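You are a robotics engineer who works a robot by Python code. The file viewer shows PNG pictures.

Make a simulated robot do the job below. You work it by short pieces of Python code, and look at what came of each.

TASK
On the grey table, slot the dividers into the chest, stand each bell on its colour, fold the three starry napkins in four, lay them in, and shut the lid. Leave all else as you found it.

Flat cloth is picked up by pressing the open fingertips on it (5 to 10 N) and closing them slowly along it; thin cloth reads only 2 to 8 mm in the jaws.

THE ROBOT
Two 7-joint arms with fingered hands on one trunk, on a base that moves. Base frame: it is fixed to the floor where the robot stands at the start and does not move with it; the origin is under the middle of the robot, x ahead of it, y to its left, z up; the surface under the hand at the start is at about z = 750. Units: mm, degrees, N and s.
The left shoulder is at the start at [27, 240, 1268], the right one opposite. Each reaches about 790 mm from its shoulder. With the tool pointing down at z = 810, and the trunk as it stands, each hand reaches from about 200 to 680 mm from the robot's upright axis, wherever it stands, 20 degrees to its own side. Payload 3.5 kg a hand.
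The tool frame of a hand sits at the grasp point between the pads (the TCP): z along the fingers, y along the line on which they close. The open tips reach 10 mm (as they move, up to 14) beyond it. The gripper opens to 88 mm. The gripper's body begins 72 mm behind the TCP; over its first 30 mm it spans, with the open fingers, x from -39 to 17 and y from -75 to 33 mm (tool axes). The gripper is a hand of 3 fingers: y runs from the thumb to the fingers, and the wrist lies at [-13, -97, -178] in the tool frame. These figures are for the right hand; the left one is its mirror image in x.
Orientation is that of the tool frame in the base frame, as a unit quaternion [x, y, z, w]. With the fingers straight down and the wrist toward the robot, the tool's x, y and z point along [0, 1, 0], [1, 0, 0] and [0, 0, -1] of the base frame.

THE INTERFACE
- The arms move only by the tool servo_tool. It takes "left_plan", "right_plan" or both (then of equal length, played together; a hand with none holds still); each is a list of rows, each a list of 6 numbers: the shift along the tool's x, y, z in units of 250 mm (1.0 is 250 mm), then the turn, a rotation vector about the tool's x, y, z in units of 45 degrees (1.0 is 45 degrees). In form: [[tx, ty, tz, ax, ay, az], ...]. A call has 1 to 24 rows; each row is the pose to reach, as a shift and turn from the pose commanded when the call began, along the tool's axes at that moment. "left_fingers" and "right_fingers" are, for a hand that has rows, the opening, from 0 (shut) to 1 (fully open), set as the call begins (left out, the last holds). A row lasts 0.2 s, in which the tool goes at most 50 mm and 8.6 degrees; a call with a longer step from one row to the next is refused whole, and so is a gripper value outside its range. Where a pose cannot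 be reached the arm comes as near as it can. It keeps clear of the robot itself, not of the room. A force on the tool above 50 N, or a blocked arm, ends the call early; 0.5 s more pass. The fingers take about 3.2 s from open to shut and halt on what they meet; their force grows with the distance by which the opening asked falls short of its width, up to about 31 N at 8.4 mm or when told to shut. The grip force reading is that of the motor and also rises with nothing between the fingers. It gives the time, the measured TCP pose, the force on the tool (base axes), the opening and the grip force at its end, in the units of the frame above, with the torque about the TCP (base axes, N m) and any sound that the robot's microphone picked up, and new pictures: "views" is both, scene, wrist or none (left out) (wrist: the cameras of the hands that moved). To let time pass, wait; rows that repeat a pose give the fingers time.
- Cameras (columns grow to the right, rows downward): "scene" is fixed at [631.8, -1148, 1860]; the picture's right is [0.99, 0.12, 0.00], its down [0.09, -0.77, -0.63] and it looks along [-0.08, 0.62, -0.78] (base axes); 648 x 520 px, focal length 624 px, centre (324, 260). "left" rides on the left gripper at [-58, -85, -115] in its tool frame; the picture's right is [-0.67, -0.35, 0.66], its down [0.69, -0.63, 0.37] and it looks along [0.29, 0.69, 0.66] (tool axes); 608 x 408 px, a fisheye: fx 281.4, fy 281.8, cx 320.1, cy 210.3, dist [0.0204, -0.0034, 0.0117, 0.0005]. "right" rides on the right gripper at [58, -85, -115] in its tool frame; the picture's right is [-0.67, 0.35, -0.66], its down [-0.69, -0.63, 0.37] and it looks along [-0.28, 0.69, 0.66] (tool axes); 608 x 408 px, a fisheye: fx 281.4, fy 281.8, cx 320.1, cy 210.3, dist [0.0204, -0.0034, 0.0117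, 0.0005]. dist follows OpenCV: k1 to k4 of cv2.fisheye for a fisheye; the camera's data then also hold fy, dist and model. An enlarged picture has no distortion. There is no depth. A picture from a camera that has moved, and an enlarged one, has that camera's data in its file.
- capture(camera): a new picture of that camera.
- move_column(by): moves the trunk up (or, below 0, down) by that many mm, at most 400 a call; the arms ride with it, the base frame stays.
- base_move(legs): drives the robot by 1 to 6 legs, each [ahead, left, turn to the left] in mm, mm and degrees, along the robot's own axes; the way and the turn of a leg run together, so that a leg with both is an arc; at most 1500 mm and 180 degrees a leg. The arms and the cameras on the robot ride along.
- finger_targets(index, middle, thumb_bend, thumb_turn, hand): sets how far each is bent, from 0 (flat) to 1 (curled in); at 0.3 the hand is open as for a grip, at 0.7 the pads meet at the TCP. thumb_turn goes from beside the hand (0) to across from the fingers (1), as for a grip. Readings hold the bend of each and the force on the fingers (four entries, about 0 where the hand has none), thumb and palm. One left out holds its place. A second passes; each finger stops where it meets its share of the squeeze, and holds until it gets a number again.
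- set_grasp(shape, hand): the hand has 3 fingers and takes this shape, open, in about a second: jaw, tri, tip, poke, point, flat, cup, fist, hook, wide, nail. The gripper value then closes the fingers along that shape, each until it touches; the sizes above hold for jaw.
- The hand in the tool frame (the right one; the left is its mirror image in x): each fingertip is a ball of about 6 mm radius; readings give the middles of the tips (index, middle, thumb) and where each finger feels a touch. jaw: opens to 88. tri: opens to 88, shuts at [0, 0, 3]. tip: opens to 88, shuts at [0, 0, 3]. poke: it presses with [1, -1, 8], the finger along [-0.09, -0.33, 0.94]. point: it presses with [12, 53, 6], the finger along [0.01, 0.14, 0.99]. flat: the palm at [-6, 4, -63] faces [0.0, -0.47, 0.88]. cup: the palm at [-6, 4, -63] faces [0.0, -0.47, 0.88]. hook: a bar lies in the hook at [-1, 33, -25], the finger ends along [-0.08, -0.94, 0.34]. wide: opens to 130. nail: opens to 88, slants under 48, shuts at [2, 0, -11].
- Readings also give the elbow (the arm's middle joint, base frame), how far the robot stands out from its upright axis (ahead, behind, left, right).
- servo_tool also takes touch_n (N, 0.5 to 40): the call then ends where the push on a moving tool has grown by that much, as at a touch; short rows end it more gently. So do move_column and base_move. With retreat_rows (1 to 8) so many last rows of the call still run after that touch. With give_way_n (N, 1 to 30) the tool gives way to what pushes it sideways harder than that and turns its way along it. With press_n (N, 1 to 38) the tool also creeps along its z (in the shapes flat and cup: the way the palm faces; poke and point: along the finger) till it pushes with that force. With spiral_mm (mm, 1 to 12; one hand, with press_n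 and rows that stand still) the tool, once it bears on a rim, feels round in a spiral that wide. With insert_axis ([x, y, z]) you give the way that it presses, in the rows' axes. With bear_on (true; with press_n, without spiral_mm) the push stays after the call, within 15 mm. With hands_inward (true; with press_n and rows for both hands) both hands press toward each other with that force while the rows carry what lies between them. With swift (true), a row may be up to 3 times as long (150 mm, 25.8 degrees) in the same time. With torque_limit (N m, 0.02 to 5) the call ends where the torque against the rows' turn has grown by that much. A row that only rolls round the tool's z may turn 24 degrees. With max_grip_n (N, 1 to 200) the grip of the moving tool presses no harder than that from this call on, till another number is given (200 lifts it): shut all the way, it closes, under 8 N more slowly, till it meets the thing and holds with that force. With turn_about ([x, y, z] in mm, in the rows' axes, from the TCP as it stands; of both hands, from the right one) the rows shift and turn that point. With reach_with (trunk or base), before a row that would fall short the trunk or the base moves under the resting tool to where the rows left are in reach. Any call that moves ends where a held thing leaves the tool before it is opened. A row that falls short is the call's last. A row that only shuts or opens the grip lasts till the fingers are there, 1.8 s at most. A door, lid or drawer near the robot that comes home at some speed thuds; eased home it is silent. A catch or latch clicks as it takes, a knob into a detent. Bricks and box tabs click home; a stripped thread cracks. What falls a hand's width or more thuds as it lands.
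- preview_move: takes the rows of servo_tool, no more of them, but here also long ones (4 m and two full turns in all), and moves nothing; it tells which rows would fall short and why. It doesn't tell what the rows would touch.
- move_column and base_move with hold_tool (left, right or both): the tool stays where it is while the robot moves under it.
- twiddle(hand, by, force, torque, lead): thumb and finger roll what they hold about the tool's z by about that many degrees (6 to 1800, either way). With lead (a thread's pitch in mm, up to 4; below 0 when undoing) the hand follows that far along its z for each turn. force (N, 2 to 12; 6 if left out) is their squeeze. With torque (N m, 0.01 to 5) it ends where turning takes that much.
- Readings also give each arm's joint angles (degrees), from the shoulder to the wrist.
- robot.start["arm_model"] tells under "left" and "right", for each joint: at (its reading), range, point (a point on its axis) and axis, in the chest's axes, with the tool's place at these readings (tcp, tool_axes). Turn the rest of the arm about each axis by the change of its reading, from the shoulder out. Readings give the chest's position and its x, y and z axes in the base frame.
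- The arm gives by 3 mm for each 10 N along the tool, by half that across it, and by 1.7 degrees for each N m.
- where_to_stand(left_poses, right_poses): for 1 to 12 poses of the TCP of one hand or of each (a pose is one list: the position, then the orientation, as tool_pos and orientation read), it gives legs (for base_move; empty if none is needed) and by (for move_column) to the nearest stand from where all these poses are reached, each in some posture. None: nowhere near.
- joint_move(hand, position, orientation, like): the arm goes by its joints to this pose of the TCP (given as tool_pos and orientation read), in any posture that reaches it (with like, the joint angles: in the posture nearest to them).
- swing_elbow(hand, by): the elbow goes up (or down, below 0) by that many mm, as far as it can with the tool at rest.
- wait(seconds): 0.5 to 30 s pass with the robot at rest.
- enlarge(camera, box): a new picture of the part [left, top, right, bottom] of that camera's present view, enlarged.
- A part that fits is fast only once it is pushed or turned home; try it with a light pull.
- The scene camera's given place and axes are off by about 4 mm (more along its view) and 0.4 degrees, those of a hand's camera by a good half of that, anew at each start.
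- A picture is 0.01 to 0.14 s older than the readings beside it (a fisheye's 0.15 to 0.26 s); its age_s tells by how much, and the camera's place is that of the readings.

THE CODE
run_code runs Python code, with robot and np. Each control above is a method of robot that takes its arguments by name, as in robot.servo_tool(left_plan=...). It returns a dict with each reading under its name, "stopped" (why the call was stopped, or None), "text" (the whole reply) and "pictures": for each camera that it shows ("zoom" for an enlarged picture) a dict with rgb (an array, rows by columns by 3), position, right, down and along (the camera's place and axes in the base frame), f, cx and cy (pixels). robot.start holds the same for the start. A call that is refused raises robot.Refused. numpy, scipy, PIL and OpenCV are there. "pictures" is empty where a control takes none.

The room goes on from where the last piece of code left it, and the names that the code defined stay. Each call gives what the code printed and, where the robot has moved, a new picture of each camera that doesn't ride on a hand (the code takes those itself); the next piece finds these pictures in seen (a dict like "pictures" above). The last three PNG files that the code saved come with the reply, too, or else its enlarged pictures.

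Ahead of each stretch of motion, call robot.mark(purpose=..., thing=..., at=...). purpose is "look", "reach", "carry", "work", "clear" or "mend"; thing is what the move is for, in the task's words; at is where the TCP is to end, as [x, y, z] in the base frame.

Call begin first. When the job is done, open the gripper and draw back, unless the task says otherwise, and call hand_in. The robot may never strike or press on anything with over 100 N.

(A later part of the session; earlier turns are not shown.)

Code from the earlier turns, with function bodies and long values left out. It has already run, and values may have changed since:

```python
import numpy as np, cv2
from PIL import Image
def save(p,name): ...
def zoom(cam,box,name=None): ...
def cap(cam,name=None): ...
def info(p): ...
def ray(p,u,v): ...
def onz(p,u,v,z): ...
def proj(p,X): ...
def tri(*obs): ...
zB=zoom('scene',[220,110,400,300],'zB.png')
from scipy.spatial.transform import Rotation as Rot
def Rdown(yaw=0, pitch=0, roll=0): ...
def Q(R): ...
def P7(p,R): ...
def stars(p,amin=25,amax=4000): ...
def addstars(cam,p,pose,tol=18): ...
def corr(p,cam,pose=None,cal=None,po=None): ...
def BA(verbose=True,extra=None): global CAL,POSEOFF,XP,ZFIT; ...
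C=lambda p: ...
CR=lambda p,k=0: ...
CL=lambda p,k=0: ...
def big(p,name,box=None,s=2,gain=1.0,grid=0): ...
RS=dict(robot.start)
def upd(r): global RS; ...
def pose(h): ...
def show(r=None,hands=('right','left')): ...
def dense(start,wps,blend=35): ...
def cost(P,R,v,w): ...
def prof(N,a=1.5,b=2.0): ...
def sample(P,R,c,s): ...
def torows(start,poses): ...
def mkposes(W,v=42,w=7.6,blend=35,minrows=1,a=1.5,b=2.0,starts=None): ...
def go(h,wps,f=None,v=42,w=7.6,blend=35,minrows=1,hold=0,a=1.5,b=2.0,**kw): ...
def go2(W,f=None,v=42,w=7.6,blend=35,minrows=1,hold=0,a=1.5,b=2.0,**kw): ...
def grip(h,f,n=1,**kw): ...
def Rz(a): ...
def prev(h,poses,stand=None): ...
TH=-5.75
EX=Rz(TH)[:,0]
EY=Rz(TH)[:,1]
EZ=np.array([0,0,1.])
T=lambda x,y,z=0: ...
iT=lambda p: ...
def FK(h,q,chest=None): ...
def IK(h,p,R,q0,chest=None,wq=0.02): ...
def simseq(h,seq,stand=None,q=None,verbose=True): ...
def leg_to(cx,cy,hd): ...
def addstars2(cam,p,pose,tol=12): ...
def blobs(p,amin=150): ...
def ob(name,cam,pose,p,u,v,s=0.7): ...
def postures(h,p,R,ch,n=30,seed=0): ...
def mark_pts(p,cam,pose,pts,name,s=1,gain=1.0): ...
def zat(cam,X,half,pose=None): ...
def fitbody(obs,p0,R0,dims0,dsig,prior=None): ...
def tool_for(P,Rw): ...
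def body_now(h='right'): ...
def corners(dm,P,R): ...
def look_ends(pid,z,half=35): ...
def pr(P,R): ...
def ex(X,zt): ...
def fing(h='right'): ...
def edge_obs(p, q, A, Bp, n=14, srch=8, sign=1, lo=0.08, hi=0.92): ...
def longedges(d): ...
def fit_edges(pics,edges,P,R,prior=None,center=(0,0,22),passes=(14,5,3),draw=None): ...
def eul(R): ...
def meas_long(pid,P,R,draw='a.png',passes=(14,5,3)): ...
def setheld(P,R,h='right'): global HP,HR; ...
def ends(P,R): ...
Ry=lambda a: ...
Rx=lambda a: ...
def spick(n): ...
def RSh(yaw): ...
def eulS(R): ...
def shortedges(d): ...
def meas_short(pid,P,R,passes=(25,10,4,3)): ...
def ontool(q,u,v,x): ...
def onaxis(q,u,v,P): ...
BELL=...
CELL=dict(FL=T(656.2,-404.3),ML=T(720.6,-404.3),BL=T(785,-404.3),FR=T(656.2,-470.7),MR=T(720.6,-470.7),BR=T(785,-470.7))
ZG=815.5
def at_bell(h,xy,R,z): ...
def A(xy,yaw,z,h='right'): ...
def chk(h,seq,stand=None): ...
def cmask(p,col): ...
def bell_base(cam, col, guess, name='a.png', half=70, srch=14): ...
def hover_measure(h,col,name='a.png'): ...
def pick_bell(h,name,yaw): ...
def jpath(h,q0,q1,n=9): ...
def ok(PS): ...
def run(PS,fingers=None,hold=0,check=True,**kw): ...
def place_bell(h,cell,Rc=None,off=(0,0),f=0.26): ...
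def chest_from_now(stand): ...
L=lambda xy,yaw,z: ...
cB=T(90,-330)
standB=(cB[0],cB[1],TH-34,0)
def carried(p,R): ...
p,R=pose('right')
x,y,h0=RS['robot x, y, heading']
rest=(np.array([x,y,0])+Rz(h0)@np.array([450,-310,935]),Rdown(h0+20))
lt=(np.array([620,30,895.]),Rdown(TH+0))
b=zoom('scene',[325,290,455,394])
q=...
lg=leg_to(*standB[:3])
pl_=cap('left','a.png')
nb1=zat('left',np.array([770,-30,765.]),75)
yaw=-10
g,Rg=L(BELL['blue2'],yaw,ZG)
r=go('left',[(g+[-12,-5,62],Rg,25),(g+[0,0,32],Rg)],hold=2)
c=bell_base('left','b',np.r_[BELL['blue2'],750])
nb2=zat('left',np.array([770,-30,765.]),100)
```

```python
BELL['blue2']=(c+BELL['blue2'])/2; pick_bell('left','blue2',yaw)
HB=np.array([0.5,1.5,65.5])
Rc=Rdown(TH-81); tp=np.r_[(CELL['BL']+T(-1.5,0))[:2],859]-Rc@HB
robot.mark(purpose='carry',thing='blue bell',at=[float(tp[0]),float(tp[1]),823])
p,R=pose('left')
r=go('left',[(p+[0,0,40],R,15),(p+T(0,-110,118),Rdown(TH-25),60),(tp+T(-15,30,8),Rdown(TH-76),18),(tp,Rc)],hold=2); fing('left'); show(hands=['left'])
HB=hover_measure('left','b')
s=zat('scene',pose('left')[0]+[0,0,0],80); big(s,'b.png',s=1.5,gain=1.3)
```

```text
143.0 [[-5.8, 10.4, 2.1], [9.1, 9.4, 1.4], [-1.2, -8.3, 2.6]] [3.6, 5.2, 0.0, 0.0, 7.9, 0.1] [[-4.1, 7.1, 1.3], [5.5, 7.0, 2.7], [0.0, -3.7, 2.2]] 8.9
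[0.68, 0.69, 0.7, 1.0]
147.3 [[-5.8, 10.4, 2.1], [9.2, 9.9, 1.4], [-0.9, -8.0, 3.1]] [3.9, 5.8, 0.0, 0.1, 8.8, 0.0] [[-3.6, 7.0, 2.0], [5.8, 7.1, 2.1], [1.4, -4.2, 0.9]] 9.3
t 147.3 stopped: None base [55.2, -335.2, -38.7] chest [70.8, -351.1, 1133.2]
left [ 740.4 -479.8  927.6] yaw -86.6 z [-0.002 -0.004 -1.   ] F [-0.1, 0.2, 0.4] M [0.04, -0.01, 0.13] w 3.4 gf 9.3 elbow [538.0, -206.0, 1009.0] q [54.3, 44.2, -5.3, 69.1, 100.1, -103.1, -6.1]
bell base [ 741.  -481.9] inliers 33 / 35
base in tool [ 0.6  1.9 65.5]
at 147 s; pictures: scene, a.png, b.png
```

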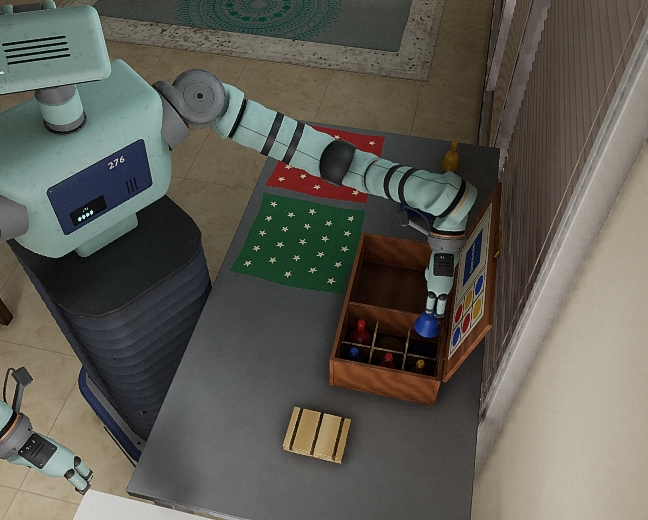

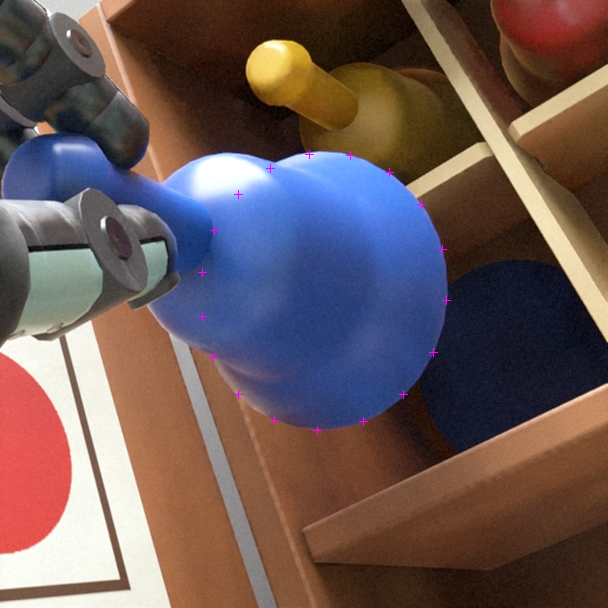

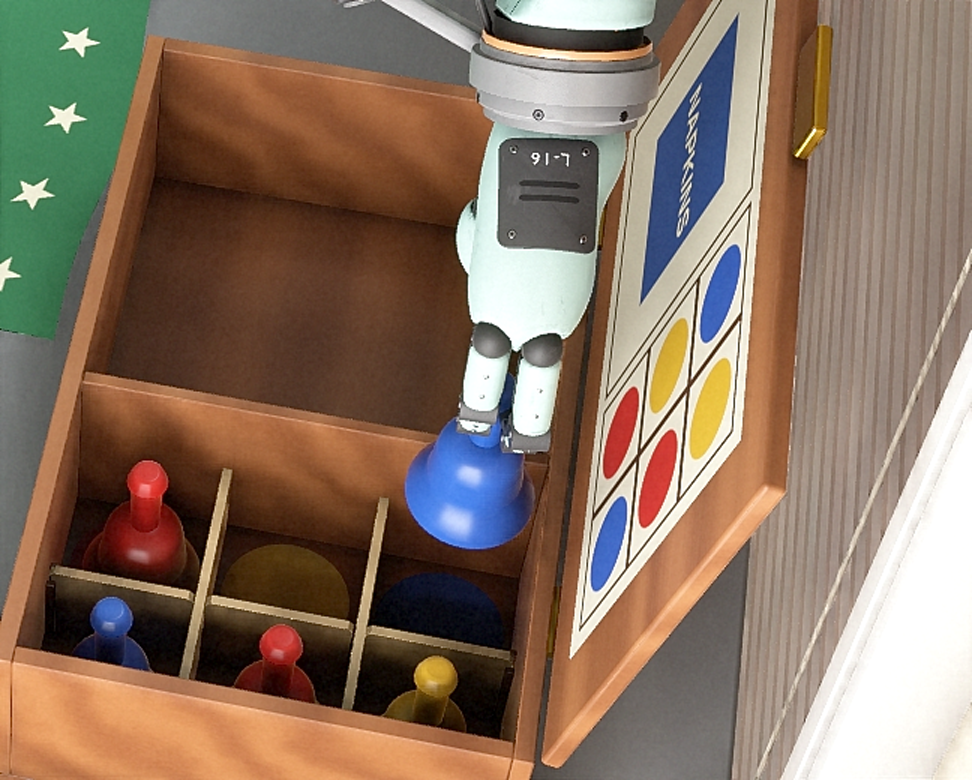

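```python
def place_bell(h,cell,off=(0,0),f=0.26,zs=768):
    p,R=pose(h); xy=CELL[cell][:2]+T(*off)[:2]
    tp=lambda z:np.r_[xy,z]-R@HB
    r=go(h,[(tp(845),R,8),(tp(zs),R)],v=22,b=1.5)
    r=go(h,[(tp(756.8),R)],v=5,touch_n=5,a=0.5); show(hands=[h]); fing(h); zb=(pose(h)[0]+R@HB)[2]; print('base z',zb.round(1))
    assert zb<761
    p,_=pose(h)
    robot.mark(purpose='clear',thing='bell',at=[float(p[0]),float(p[1]),880])
    r=run({h:[(p+[0,0,0.5]+R@[0,1,0],R)]*3},{h:f}); fing(h)
place_bell('left','BL',off=(-2,-1),f=0.27,zs=785)
yaw=5
g,Rg=L(BELL['yellow2'],yaw,ZG); robot.mark(purpose='reach',thing='yellow bell',at=[float(x) for x in g])
p,R=pose('left')
r=go('left',[(p+[0,0,30],R,6),(p+T(-30,15,72),R,25),(T(735,-120,900),Rdown(TH-35),80),(g+[-5,-20,68],Rg,22),(g+[0,0,32],Rg)],hold=2); show(hands=['left'])
c=bell_base('left','y',np.r_[BELL['yellow2'],750]); print(BELL['yellow2'])
nb3=zat('left',np.array([770,-30,765.]),110); big(nb3,'b.png',s=1.5,gain=1.2)
b=zoom('scene',[325,290,455,394]); big(b,'c.png',s=1.5,gain=1.5)
```

```text
t 150.6 stopped: None base [55.2, -335.2, -38.6] chest [69.9, -351.0, 1133.3]
left [ 737.5 -479.5  823.8] yaw -86.6 z [ 0.    -0.006 -1.   ] F [-0.9, 0.1, 3.4] M [-0.02, 0.01, 0.16] w 3.4 gf 10.0 elbow [514.0, -209.0, 967.0] q [47.5, 38.0, -5.2, 62.9, 91.0, -90.3, -20.4]
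150.6 [[-5.8, 10.4, 2.1], [9.1, 9.3, 0.7], [-0.9, -8.0, 3.1]] [4.2, 5.8, 0.0, 0.0, 9.5, 0.1] [[-2.9, 6.9, 1.9], [6.0, 6.6, 2.3], [1.1, -3.9, 1.5]] 10.0
base z 758.3
151.7 [[-6.6, 17.9, 3.2], [9.6, 19.5, 2.5], [0.3, -14.8, 1.9]] [0.0, 0.0, 0.0, 0.0, 3.9, 0.0] [None, None, [0.9, -31.7, -21.1]] 0.1
t 156.0 stopped: None base [55.2, -335.2, -38.6] chest [70.4, -349.5, 1132.8]
left [801.7 101.7 847.7] yaw -0.9 z [-0.006  0.003 -1.   ] F [0.2, -0.5, 1.1] M [0.0, 0.03, 0.17] w 22.4 gf 0.0 elbow [434.0, 21.0, 1006.0] q [2.9, 62.8, 45.5, 51.3, 76.2, -74.4, 2.8]
bell base [800.3 101.8] inliers 35 / 35
[801.73  100.204]
at 156 s; pictures: scene, a.png, b.png, c.png
```

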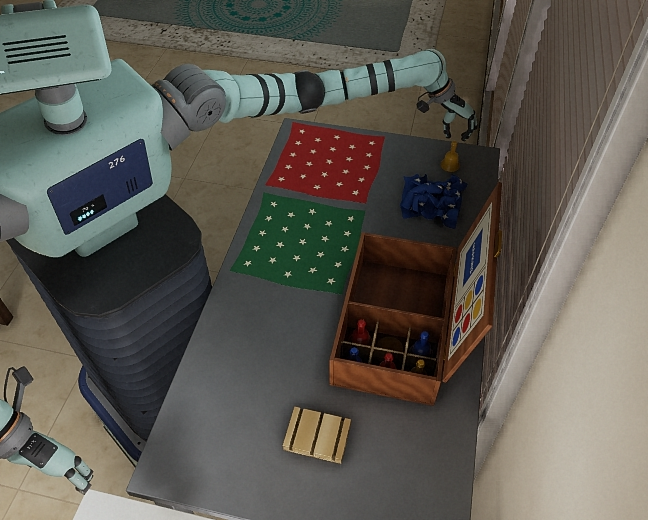

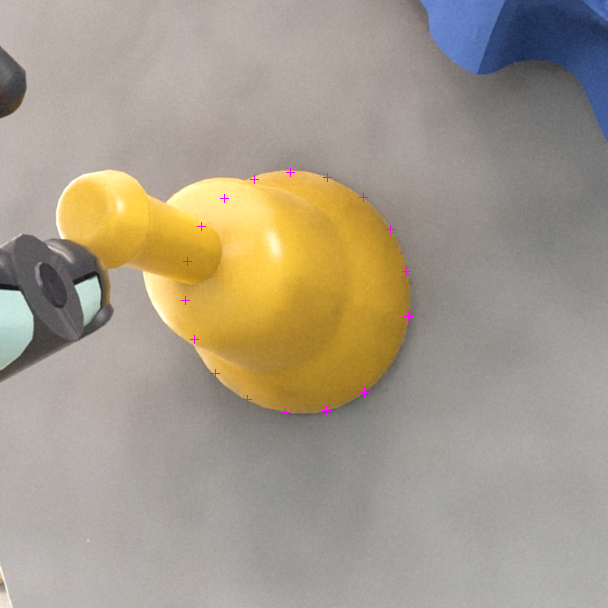

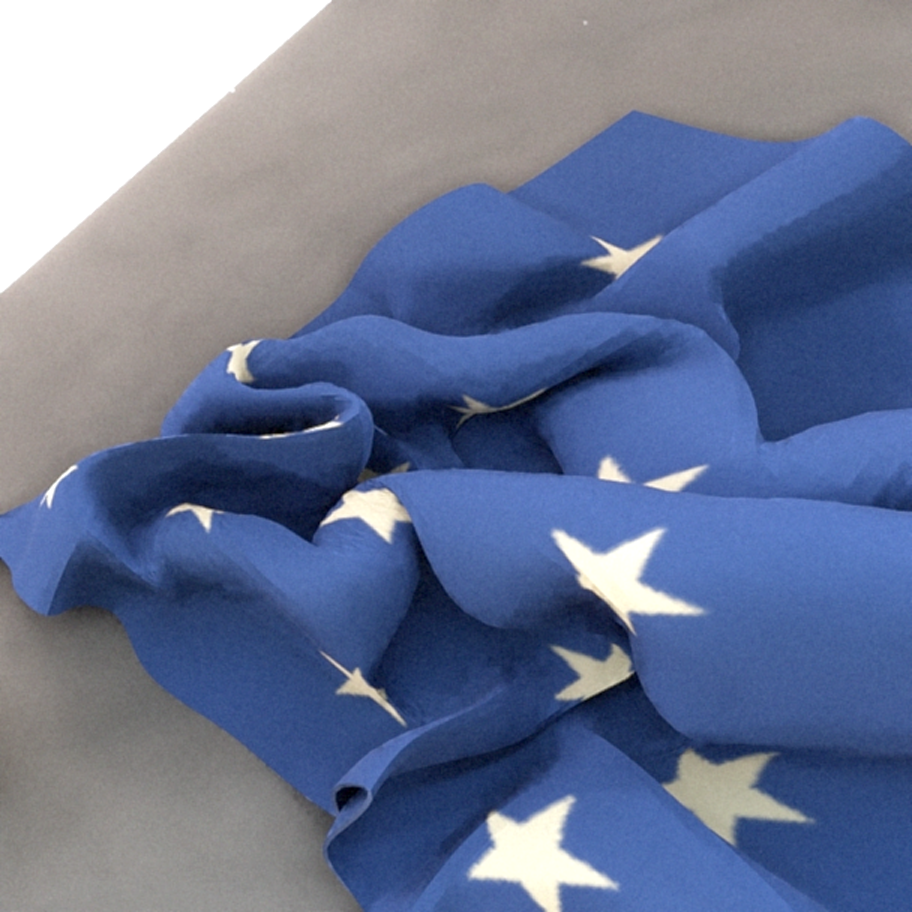

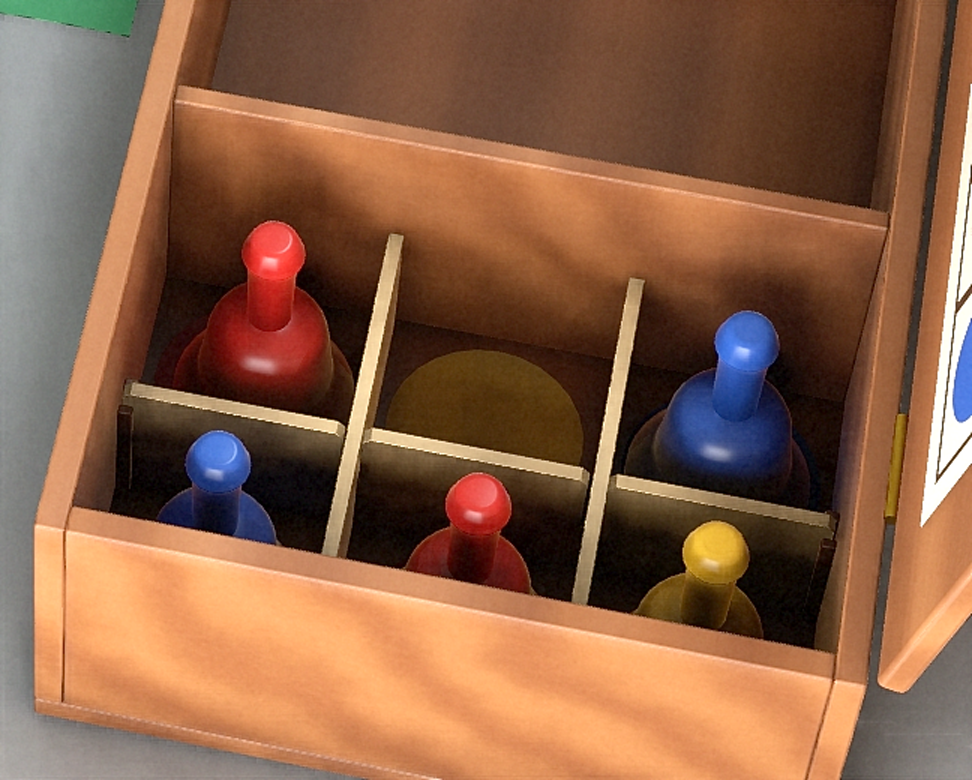

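```python
BELL['yellow2']=(2*c+BELL['yellow2'])/3
g,Rg=L(BELL['yellow2'],yaw,ZG)
r=go('left',[(g,Rg)],v=14,f=0.3,max_grip_n=10)
r=upd(robot.finger_targets(index=0.74,middle=0.74,thumb_bend=0.72,hand='left')); fing('left')
HB=np.array([0.5,1.5,65.5])
Rc=Rdown(TH-45); tp=np.r_[CELL['ML'][:2],859]-Rc@HB
robot.mark(purpose='carry',thing='yellow bell',at=[float(tp[0]),float(tp[1]),823])
p,R=pose('left')
r=go('left',[(p+[0,0,40],R,15),(p+T(-35,-120,118),Rdown(TH-10),60),(tp+T(0,30,8),Rdown(TH-42),18),(tp,Rc)],hold=2); fing('left'); show(hands=['left'])
HB=hover_measure('left','y')
s=zat('scene',pose('left')[0]+[0,0,-50],45); big(s,'b.png',s=1.5,gain=1.3)
```

```text
158.4 [[-5.3, 9.9, 2.7], [9.7, 9.1, 1.9], [-0.7, -8.6, 3.2]] [5.0, 6.2, 0.1, 0.1, 7.9, 0.0] [[-2.3, 6.6, 2.3], [6.3, 5.7, 3.8], [-0.2, -5.1, 2.9]] 9.4
163.1 [[-5.3, 9.9, 2.7], [9.7, 9.1, 1.9], [0.2, -8.1, 2.3]] [4.5, 5.3, 0.1, 0.0, 8.1, 0.0] [[-1.4, 7.3, 2.9], [7.1, 5.5, 2.0], [1.1, -3.9, 4.2]] 9.0
t 163.1 stopped: None base [55.2, -335.2, -38.7] chest [70.4, -350.9, 1133.7]
left [ 673.3 -473.   927.1] yaw -51.0 z [ 0.001 -0.008 -1.   ] F [-0.8, 1.0, -0.2] M [-0.02, -0.04, 0.21] w 3.6 gf 9.0 elbow [521.0, -144.0, 988.0] q [41.8, 51.0, -12.9, 103.8, 79.2, -98.4, 50.3]
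bell base [ 675.2 -473.7] inliers 35 / 35
base in tool [ 1.3  1.3 65.5]
at 163 s; pictures: scene, a.png, b.png
```

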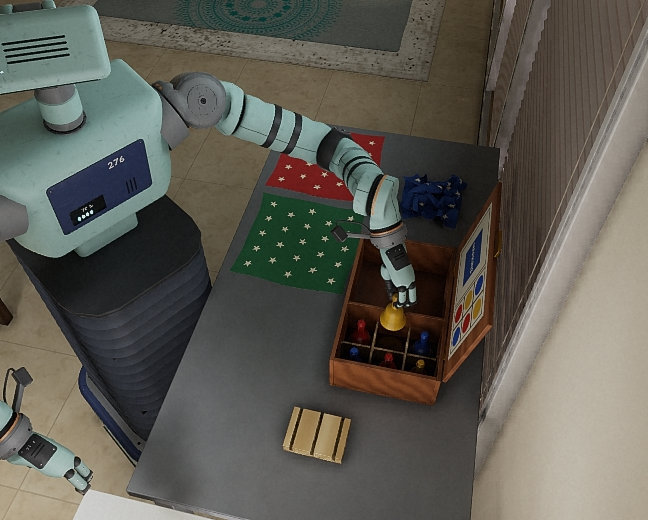

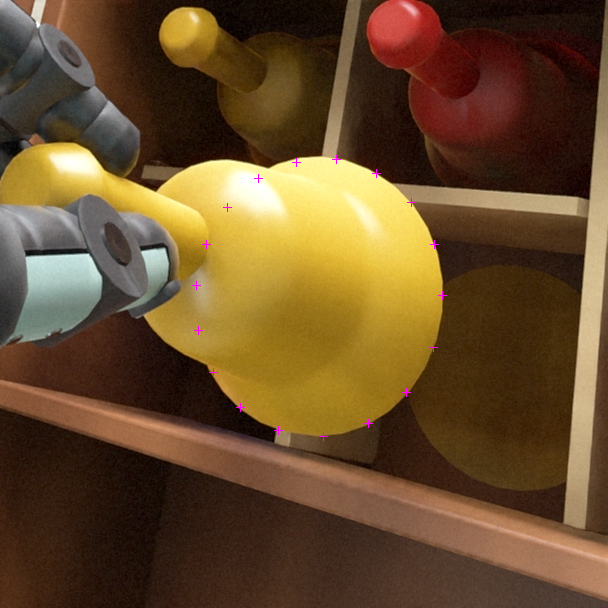

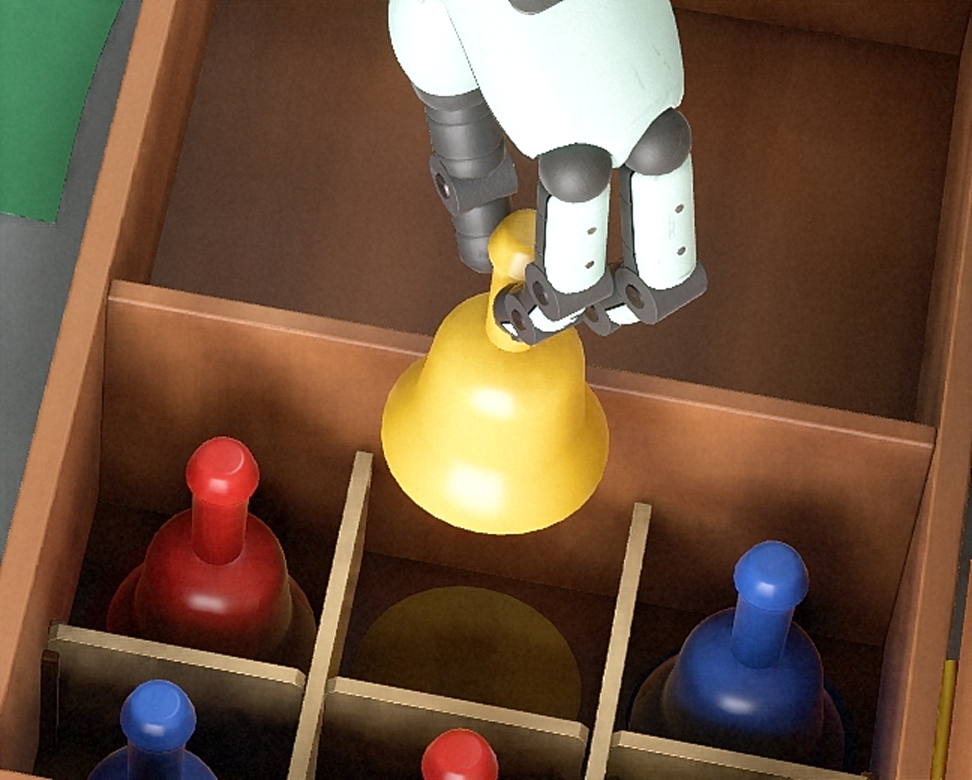

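```python
place_bell('left','ML',off=(0,0),f=0.29)
def topdown(p,q,x0,x1,y0,y1,z=751,res=1.0):
    # table-frame plan view: x' up, y' to the left
    xs=np.arange(x1,x0,-res); ys=np.arange(y1,y0,-res); X,Y=np.meshgrid(xs,ys,indexing='ij')
    P=X[...,None]*EX+Y[...,None]*EY+z*EZ-q['position']
    a,b,c=P@q['right'],P@q['down'],P@q['along']
    if q.get('model')=='fisheye':
        r_=np.hypot(a,b); t=np.arctan2(r_,c); k_=q['dist']; td=t*(1+k_[0]*t**2+k_[1]*t**4+k_[2]*t**6+k_[3]*t**8); u=q['cx']+q['f']*td*a/r_; v=q['cy']+q['fy']*td*b/r_
    else: u=q['cx']+q['f']*a/c; v=q['cy']+q['f']*b/c; u[c<=0]=-1
    return cv2.remap(np.asarray(p['rgb']).astype(np.uint8),u.astype(np.float32),v.astype(np.float32),cv2.INTER_CUBIC)
def plan_view(x0,x1,y0,y1,name='a.png',z=751,res=None,gain=1.2,grid=50,marks=(),cam='scene'):
    res=res or max(x1-x0,y1-y0)/900
    p0=cap(cam); q0=corr(p0,cam); uv=np.array([proj(q0,T(x,y,z)) for x in np.linspace(x0,x1,3) for y in np.linspace(y0,y1,3)])
    W,H=(648,520) if cam=='scene' else (608,408)
    p=zoom(cam,[int(max(0,uv[:,0].min()-2)),int(max(0,uv[:,1].min()-2)),int(min(W,uv[:,0].max()+2)),int(min(H,uv[:,1].max()+2))])
    raw=topdown(p,corr(p,cam),x0,x1,y0,y1,z,res); im=(255*np.clip(raw*gain/255.,0,1)**0.85).astype(np.uint8)
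    for x in range(int(np.ceil(x0/grid))*grid,int(x1)+1,grid):
        v=int((x1-x)/res); cv2.putText(im,str(x),(2,v+4),0,0.42,(255,255,0),1)
        for y in range(int(np.ceil(y0/grid))*grid,int(y1)+1,grid): cv2.drawMarker(im,(int((y1-y)/res),v),(255,255,0),cv2.MARKER_CROSS,5,1)
    for y in range(int(np.ceil(y0/grid))*grid,int(y1)+1,grid): cv2.putText(im,str(y),(int((y1-y)/res)-14,12),0,0.42,(255,255,0),1)
    for m in marks: cv2.drawMarker(im,(int((y1-m[1])/res),int((x1-m[0])/res)),(255,0,255),cv2.MARKER_TILTED_CROSS,9,1)
    if name: Image.fromarray(im).save(name)
    return dict(im=raw,x1=x1,y1=y1,res=res,p=p)
pv=plan_view(290,930,-420,300)
def napcorners(pv,col):
    im=cv2.GaussianBlur(pv['im'].astype(np.float32),(0,0),1)+1; r_,g_,b_=im[...,0],im[...,1],im[...,2]
    m={'r':(r_>1.8*g_)&(r_>1.8*b_)&(b_>0.8*g_),'g':(g_>1.35*r_)&(g_>1.2*b_),'b':(b_>1.4*r_)&(b_>1.2*g_)}[col]
    cs,_=cv2.findContours(m.astype(np.uint8),cv2.RETR_EXTERNAL,cv2.CHAIN_APPROX_NONE); c=max(cs,key=cv2.contourArea)[:,0,:].astype(float)
    P=np.c_[pv['x1']-c[:,1]*pv['res'],pv['y1']-c[:,0]*pv['res']]
    out={n:P[np.argmax(P@np.array(d))].round(1) for n,d in dict(NL=(-1,1),NR=(-1,-1),FL=(1,1),FR=(1,-1)).items()}
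    print(col,out,'area',round(cv2.contourArea(P.astype(np.float32)))); return out
NR_=napcorners(pv,'r'); NG=napcorners(pv,'g'); NBl=napcorners(pv,'b')
```

```text
t 165.9 stopped: None base [55.2, -335.2, -38.7] chest [69.9, -350.9, 1134.2]
left [ 674.3 -473.7  824.1] yaw -51.0 z [ 0.001 -0.008 -1.   ] F [-0.6, -0.9, 1.8] M [0.11, 0.04, 0.17] w 3.6 gf 9.5 elbow [487.0, -141.0, 940.1] q [33.1, 43.7, -15.1, 97.5, 64.3, -83.2, 39.1]
165.9 [[-5.3, 9.9, 2.7], [9.7, 9.1, 1.9], [0.2, -8.1, 2.3]] [4.8, 5.5, 0.1, 0.0, 8.3, 0.0] [[-2.0, 6.9, 1.7], [6.0, 5.7, 3.7], [1.0, -3.8, 3.2]] 9.5
base z 758.6
166.9 [[-4.6, 18.3, 3.5], [9.8, 17.4, 2.4], [-0.1, -17.7, 1.5]] [0.0, 0.0, 0.1, 0.1, 0.0, 0.0] [[-2.0, 6.9, 1.7], [6.0, 5.7, 3.7], [1.0, -3.8, 3.2]] 0.0
r {'NL': array([341.2, 264. ]), 'NR': array([345.2, 243.2]), 'FL': array([601.2, 256. ]), 'FR': array([596.4,  26.4])} area 26401
g {'NL': array([338.8, -21.6]), 'NR': array([ 334. , -277.6]), 'FL': array([525.2, -37.6]), 'FR': array([ 597.2, -287.2])} area 60041
b {'NL': array([674.8, 113.6]), 'NR': array([694., -32.]), 'FL': array([837.2, 120.8]), 'FR': array([820.4, -39.2])} area 21499
at 167 s; pictures: scene, a.png
```

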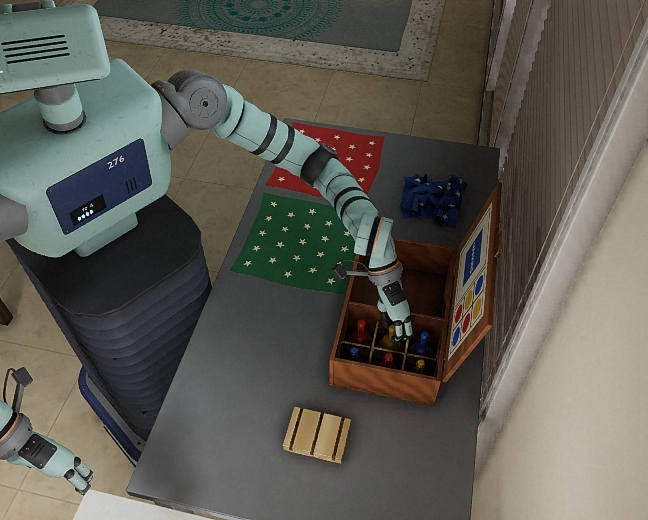

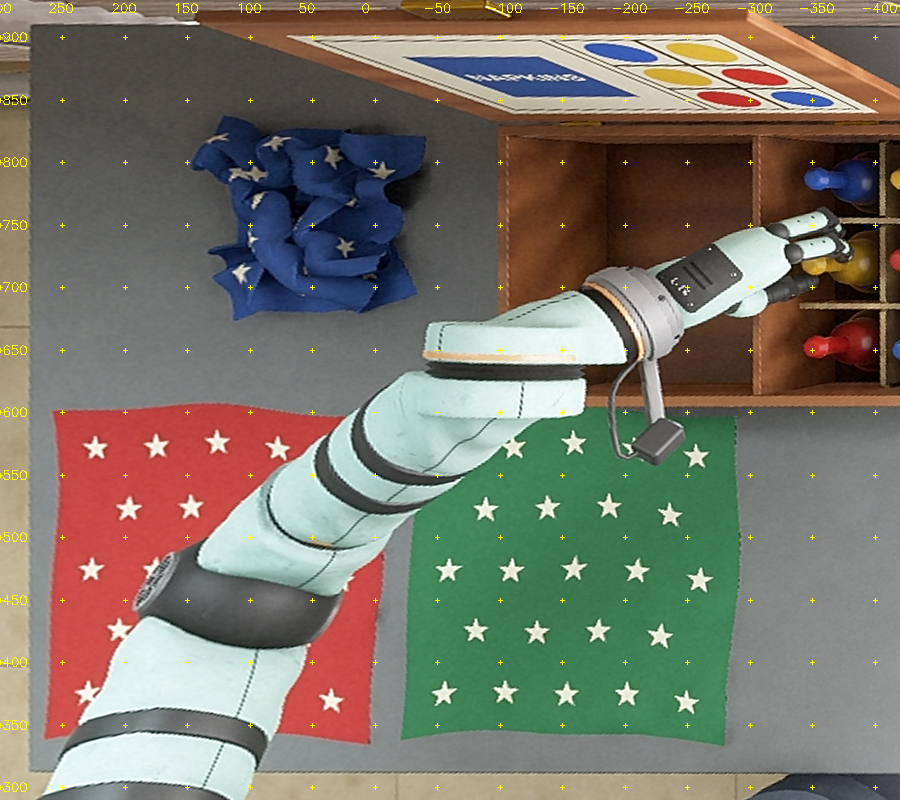

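```python
# plan view from the start pictures (no arm in the way)
def pv_from(p,cam,x0,x1,y0,y1,z=751,res=0.8): return dict(im=topdown(p,corr(p,cam),x0,x1,y0,y1,z,res),x1=x1,y1=y1,res=res)
pv0=pv_from(zB,'scene',290,640,-320,300); NG=napcorners(pv0,'g'); NR_=napcorners(pv0,'r')
def RT_(yaw,lean=0,leandir=90,pitch=0,roll=0):
    # tool down with table-frame yaw; top of the hand leaning by 'lean' toward the table direction leandir
    d=T(np.cos(np.radians(leandir)),np.sin(np.radians(leandir))); ax=np.cross(EZ,d)
    return Rot.from_rotvec(ax*np.radians(lean)).as_matrix()@Rdown(TH+yaw,pitch,roll)
def prev2(W,stand=None):
    a={}
    for h,poses in W.items():
        if stand is not None:
            cx,cy,hd,dz=stand; x,y,h0=RS['robot x, y, heading']; M=Rz(h0-hd)
            poses=[(M@(np.array(p,float)-[cx,cy,dz])+[x,y,0],M@R) for p,R in poses]
        a[h+'_plan']=torows(pose(h),poses)
    return '\n'.join(l for l in robot.preview_move(**a)['text'].split('\n') if 'fingertips' not in l)
cC=T(60,-185); standC=(cC[0],cC[1],TH,0)
seqs={'left':[(T(585,-159,850),RT_(-90)),(T(585,-159,760),RT_(-90)),(T(578,-310,900),RT_(-90)),(T(575,-175,770),RT_(-90,20)),(T(575,-120,830),RT_(-90,10))],
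'right':[(T(362,-152,850),RT_(90)),(T(362,-152,760),RT_(90)),(T(352,-310,900),RT_(90)),(T(349,-175,770),RT_(90,20)),(T(349,-120,830),RT_(90,10))]}
print(prev2(seqs,standC))
for h in seqs: simseq(h,seqs[h],standC)
for toe,roll in ((20,0),(28,0),(35,0),(15,10),(0,18)):
    s2_={'left':[(T(460,-130,850),RT_(-45)),(T(460,-180,762),RT_(-toe,roll,90)),(T(580,-180,900),RT_(-toe,roll,90))],'right':[(T(460,-320,850),RT_(45)),(T(460,-272,762),RT_(toe,roll,-90)),(T(580,-272,900),RT_(toe,roll,-90))]}
    print(toe,roll,prev2(s2_,standC))
```

```text
g {'NL': array([340. , -20.8]), 'NR': array([ 335.2, -279.2]), 'FL': array([600.8, -28.8]), 'FR': array([ 597.6, -287.2])} area 65966
r {'NL': array([341.6, 264. ]), 'NR': array([336. ,   5.6]), 'FL': array([601.6, 256.8]), 'FR': array([597.6,  -2.4])} area 65547
every row is in reach
[ 566. -217.  850.] err 0.0/0.0 [ 56.  23. -30.  81. 101. -99. -15.] elbow [387.  71. 958.]
[ 566. -217.  760.] err 0.0/0.0 [ 50.  18. -31.  70.  92. -90. -30.] elbow [362.  55. 927.]
[ 544. -366.  900.] err 0.0/0.0 [ 71.   5. -35.  66.  93. -95.  -7.] elbow [ 405.  -45. 1004.]
[ 555. -232.  770.] err 0.0/0.0 [ 42.  15. -20.  71. 102. -86. -45.] elbow [331.  57. 898.]
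[ 560. -177.  830.] err 0.0/0.0 [ 46.  26. -23.  84. 106. -96. -27.] elbow [353. 106. 928.]
[ 345. -188.  850.] err 0.0/0.0 [ 49.  29. -55. 127.  82. -90.  24.] elbow [ 287. -549.  933.]
[ 345. -188.  760.] err 0.0/0.0 [ 38.  27. -59. 117.  70. -79.   9.] elbow [ 238. -547.  894.]
[ 319. -344.  900.] err 1.1/1.1 [  24.   34.  -14.  142.  118. -125.   21.] elbow [ 172. -600.  892.]
[ 330. -209.  770.] err 0.0/0.0 [  29.   10.  -49.  116.   78. -130.   27.] elbow [ 202. -464.  853.]
[ 335. -154.  830.] err 0.0/0.0 [  34.    3.  -46.  118.   82. -130.   31.] elbow [ 225. -429.  862.]
20 0 every row is in reach
28 0 every row is in reach
35 0 every row is in reach
15 10 every row is in reach
0 18 every row is in reach
at 167 s; pictures: scene
```

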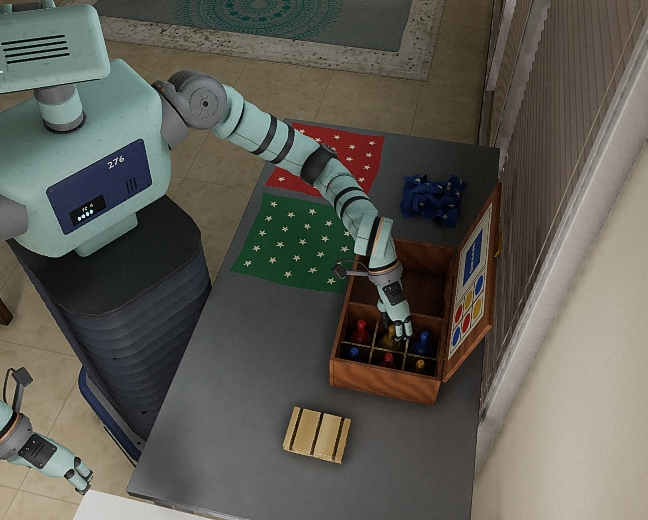

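```python
robot.mark(purpose='clear',thing='yellow bell',at=[640,-470,905])
p,R=pose('left')
r=go('left',[(p+[0,0,35],R,8),(p+[-45,-15,85],R)],f=0.29)
b=zoom('scene',[325,290,455,394]); big(b,'c.png',s=1.5,gain=1.5)
cC=T(35,-165); lg=leg_to(cC[0],cC[1],TH); print(lg)
robot.mark(purpose='reach',thing='green napkin',at=[566,-217,760])
r=upd(robot.base_move(legs=[lg])); show(); print(iT(np.array(RS['robot x, y, heading'])))
print(prev2(seqs))
for h in seqs: simseq(h,seqs[h])
```

```text
[-98.75393008988075, 143.15538808483095, 32.85]
t 170.4 stopped: None base [19.1, -167.1, -6.4] chest [40.6, -172.4, 1134.1]
right [ 435.6 -527.8  934.5] yaw 13.3 z [ 0.  0. -1.] F [-2.0, 1.0, 0.2] M [-0.06, -0.18, -0.22] w 22.4 gf 0.1 elbow [98.0, -709.0, 1081.0] q [22.5, 80.0, -10.2, 125.7, 88.8, -75.3, 47.8]
left [587.1  11.4 908.3] yaw -18.6 z [ 0.004 -0.005 -1.   ] F [-0.8, 0.0, 0.6] M [-0.13, -0.04, 0.02] w 24.4 gf 0.1 elbow [303.0, 236.0, 970.0] q [39.7, 47.8, -16.4, 110.7, 74.7, -100.8, 58.0]
[  35.745 -164.346   -6.4  ]
every row is in reach
[ 566. -217.  850.] err 0.0/0.0 [  59.   17.  -27.   71.   98. -100.  -19.] elbow [374.  59. 965.]
[ 566. -217.  760.] err 0.0/0.0 [ 55.  13. -27.  60.  90. -89. -34.] elbow [354.  44. 939.]
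[ 544. -366.  900.] err 0.0/0.0 [ 76.  -0. -30.  52.  90. -93. -15.] elbow [ 382.  -57. 1025.]
[ 555. -232.  770.] err 0.0/0.0 [ 47.  10. -17.  61. 100. -86. -48.] elbow [327.  49. 912.]
[ 560. -177.  830.] err 0.0/0.0 [ 50.  21. -20.  76. 103. -97. -29.] elbow [346.  96. 933.]
[ 345. -188.  850.] err 0.0/0.0 [ 48.  32. -52. 124.  86. -89.  18.] elbow [ 260. -544.  939.]
[ 345. -188.  760.] err 0.0/0.0 [ 38.  29. -55. 115.  75. -79.   3.] elbow [ 214. -537.  899.]
[ 319. -344.  900.] err 0.0/0.0 [ 37.  66. -32. 138. 110. -80.  -0.] elbow [ 167. -678. 1025.]
[ 330. -209.  770.] err 0.0/0.0 [  51.   28.  -65.  116.   82. -101.   28.] elbow [ 271. -517.  935.]
[ 335. -154.  830.] err 0.0/0.0 [ 55.  23. -60. 118.  85. -99.  30.] elbow [ 291. -492.  944.]
at 170 s; pictures: scene, c.png
```

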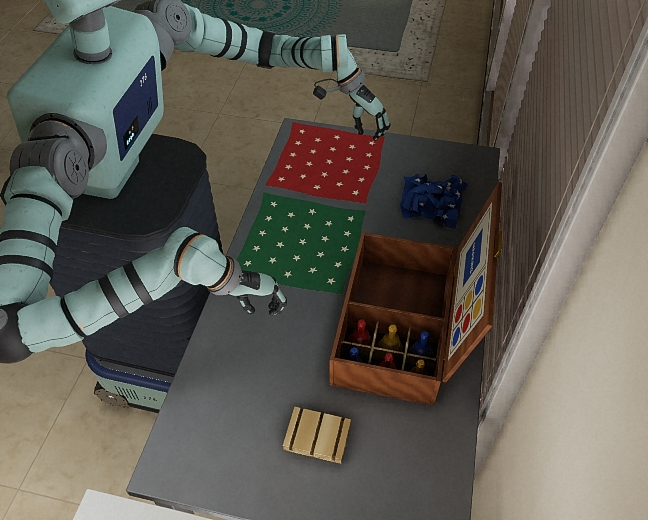

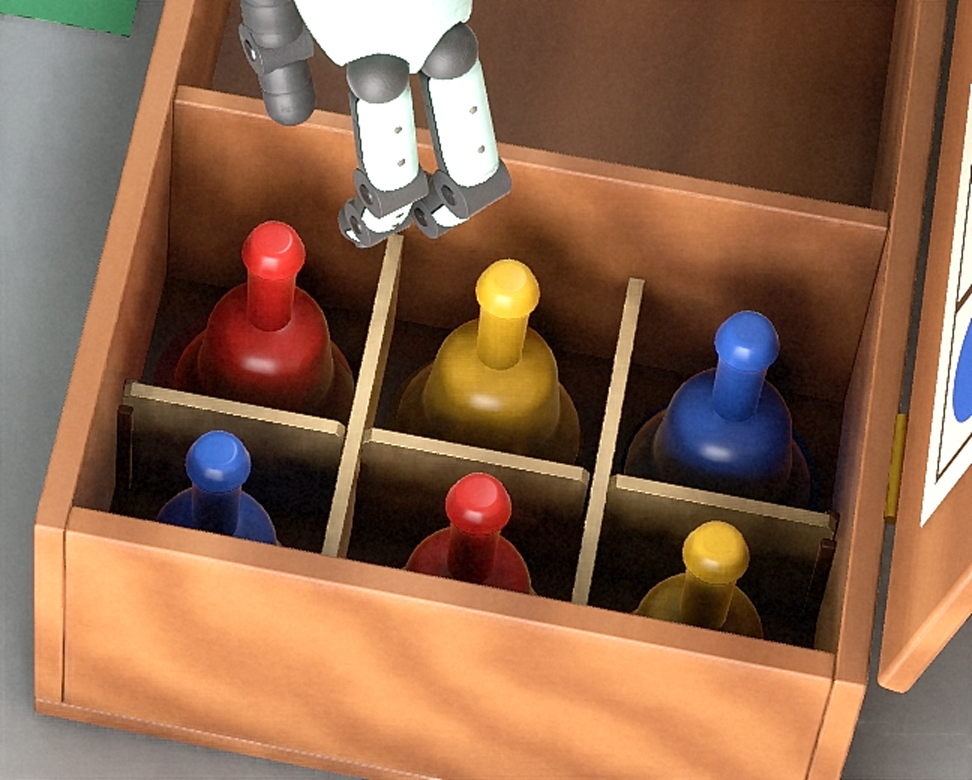

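```python
gN=T(362,-151.5); gF=T(584,-158.5)
RL,RR=RT_(-90-1.8),RT_(90-1.8)
robot.mark(purpose='reach',thing='green napkin',at=[float(gF[0]),float(gF[1]),760])
r=go2({'left':[(gF+T(-3,30,850),RL,40),(gF+[0,0,765],RL)],'right':[(gN+T(15,-50,860),RR,50),(gN+[0,0,765],RR)]},f={'left':0.45,'right':0.45},hold=1,b=3); show(); fing('left'); fing('right')
a=zoom('left',[200,130,440,370]); big(a,'a.png',s=1.2); b=zoom('right',[200,130,440,370]); big(b,'b.png',s=1.2)
c=zoom('scene',[215,150,385,300]); big(c,'c.png',s=1.5)
```

```text
t 174.6 stopped: None base [19.1, -167.1, -6.4] chest [40.6, -170.5, 1134.2]
right [ 344.4 -186.5  764.7] yaw 82.2 z [ 0.004 -0.004 -1.   ] F [-1.9, -0.5, -0.1] M [0.19, -0.38, -0.18] w 36.8 gf 0.1 elbow [212.0, -535.0, 899.0] q [37.9, 29.1, -54.6, 116.2, 73.6, -80.7, 6.9]
left [ 564.7 -215.2  765.3] yaw -97.6 z [-0.004  0.    -1.   ] F [-0.8, -0.3, -0.1] M [0.01, -0.15, -0.01] w 37.6 gf 0.1 elbow [359.0, 53.0, 948.0] q [56.2, 15.5, -31.8, 61.1, 94.5, -88.5, -34.3]
174.6 [[-5.5, 25.6, 3.9], [10.9, 25.2, 3.6], [-0.7, -26.5, 3.3]] [0.1, 0.1, 0.1, 0.0, 0.0, 0.1] [[-2.0, 6.9, 1.7], [6.0, 5.7, 3.7], [1.0, -3.8, 3.2]] 0.1
174.6 [[4.9, 25.7, 2.9], [-9.3, 25.4, 4.3], [0.2, -25.9, 3.4]] [0.1, 0.1, 0.0, 0.0, 0.0, 0.0] [[2.7, 6.8, 2.5], [-7.2, 5.3, 2.4], [-2.0, -4.0, 3.1]] 0.1
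at 175 s; pictures: scene, a.png, b.png, c.png
```

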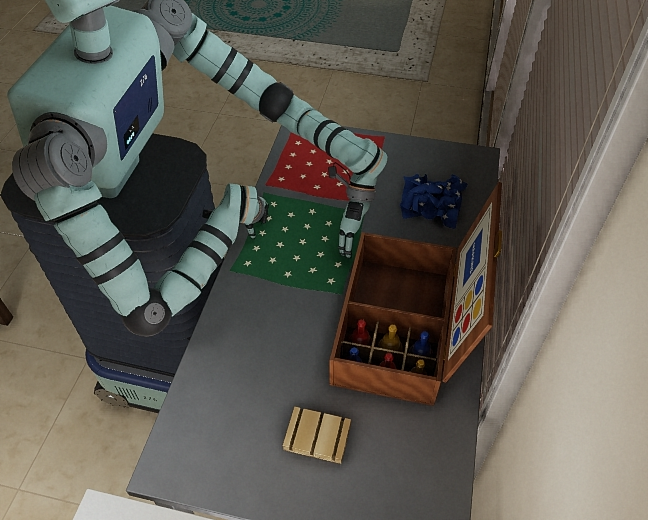

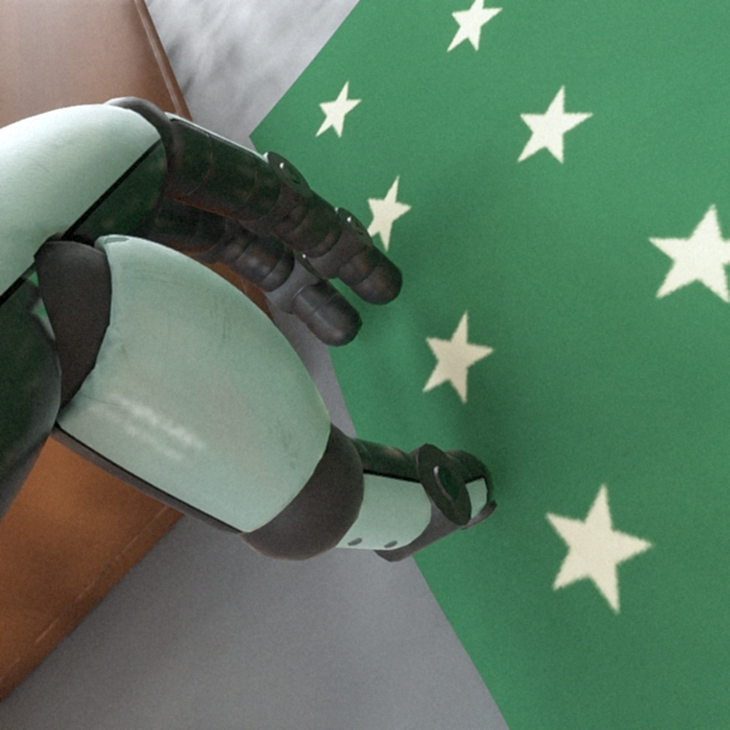

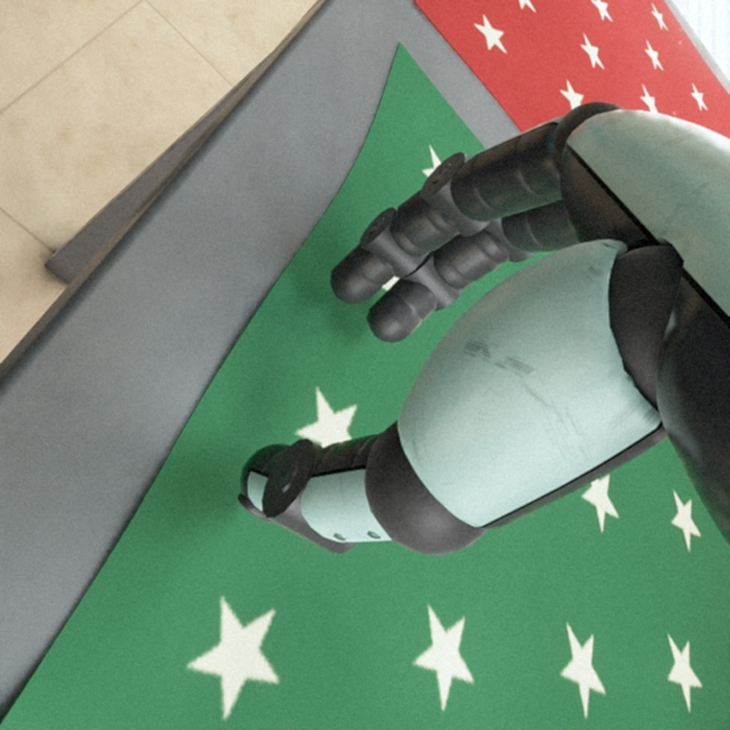

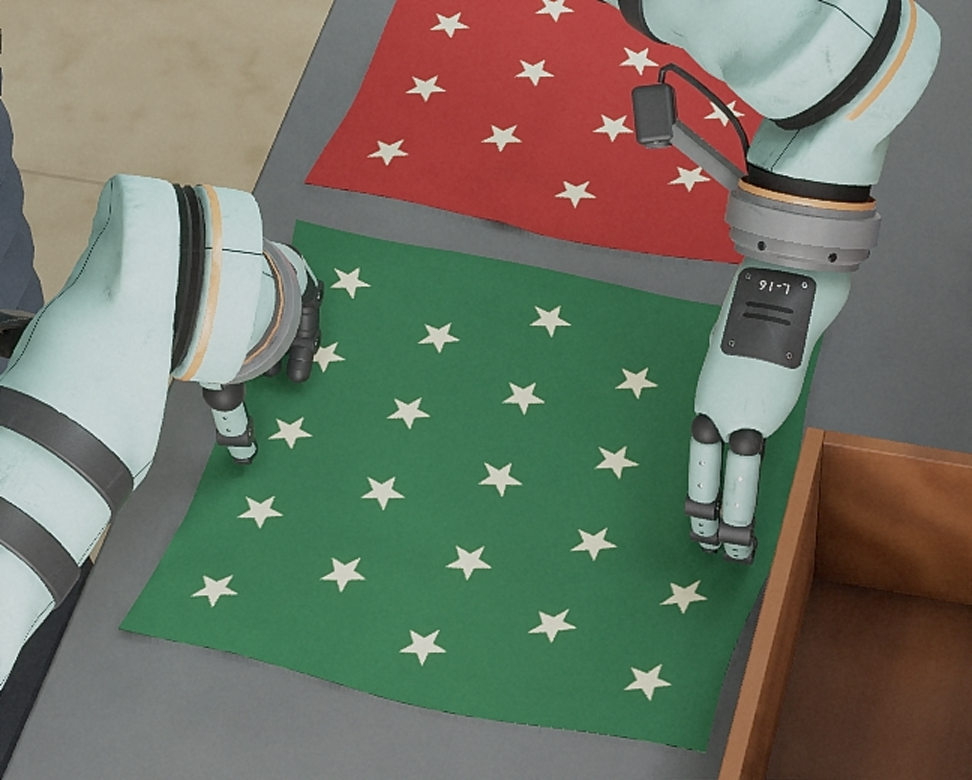

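```python
def both(n,**kw): return upd(robot.servo_tool(left_plan=[[0]*6]*n,right_plan=[[0]*6]*n,**kw))
robot.mark(purpose='work',thing='green napkin',at=[float(gF[0]),float(gF[1]),759])
r=both(5,press_n=6); show(); fing('left'); fing('right')
r=both(10,press_n=6,left_fingers=0,right_fingers=0,max_grip_n=14); show(); fing('left'); fing('right')
a=zoom('left',[200,130,440,370]); big(a,'a.png',s=1.2); b=zoom('right',[200,130,440,370]); big(b,'b.png',s=1.2)
c=zoom('scene',[215,150,385,300]); big(c,'c.png',s=1.5)
```

```text
t 176.1 stopped: None base [19.2, -167.1, -6.4] chest [39.2, -170.3, 1134.3]
right [ 344.  -186.2  760.3] yaw 82.1 z [ 0.004 -0.004 -1.   ] F [-1.8, -0.6, 7.5] M [-0.03, -0.46, -0.1] w 39.2 gf 0.0 elbow [210.0, -535.0, 897.0] q [37.4, 29.0, -54.8, 115.4, 73.1, -79.9, 5.9]
left [ 565.1 -215.4  760.5] yaw -97.5 z [-0.    -0.002 -1.   ] F [-0.4, 0.0, 7.5] M [-0.02, -0.33, -0.01] w 38.8 gf 0.1 elbow [358.0, 51.0, 948.0] q [56.2, 15.0, -31.7, 59.7, 94.1, -87.6, -35.7]
176.1 [[-5.5, 25.6, 3.9], [8.8, 25.2, 3.4], [-0.7, -26.5, 3.3]] [0.1, 0.1, 0.0, 0.0, 0.1, 0.0] [[-2.0, 6.9, 1.7], [6.0, 5.7, 3.7], [1.0, -3.8, 3.2]] 0.1
176.1 [[4.9, 25.7, 2.9], [-9.2, 26.2, 3.4], [0.2, -25.9, 3.4]] [0.0, 0.0, 0.1, 0.0, 0.0, 0.0] [[2.7, 6.8, 2.5], [-7.2, 5.3, 2.4], [-2.0, -4.0, 3.1]] 0.0
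t 180.7 stopped: None base [19.2, -167.1, -6.4] chest [39.2, -170.2, 1134.3]
right [ 344.8 -186.6  761.8] yaw 82.1 z [ 0.004 -0.006 -1.   ] F [-1.8, 0.2, 3.9] M [0.01, -0.37, -0.2] w 0.0 gf 13.5 elbow [211.0, -535.0, 898.0] q [37.8, 29.1, -54.8, 115.5, 73.4, -80.0, 6.2]
left [ 564.8 -215.5  762.6] yaw -97.6 z [-0.002  0.    -1.   ] F [-1.9, 1.9, 6.2] M [-0.02, 0.0, 0.02] w 0.0 gf 13.9 elbow [359.0, 51.0, 948.0] q [56.3, 15.1, -31.8, 60.0, 94.3, -88.0, -35.1]
180.7 [[-6.2, 0.2, 3.2], [10.1, 0.0, 1.7], [0.4, -9.0, 2.7]] [0.1, 0.0, 0.0, 0.0, 0.0, 0.1] [[-2.0, 6.9, 1.7], [6.0, 5.7, 3.7], [1.0, -3.8, 3.2]] 13.9
180.7 [[4.0, -0.9, 3.2], [-10.5, -0.4, 4.4], [-2.1, -6.9, 3.7]] [0.1, 0.1, 0.0, 0.1, 0.0, 0.0] [[2.7, 6.8, 2.5], [-7.2, 5.3, 2.4], [-2.0, -4.0, 3.1]] 13.5
at 181 s; pictures: scene, a.png, b.png, c.png
```

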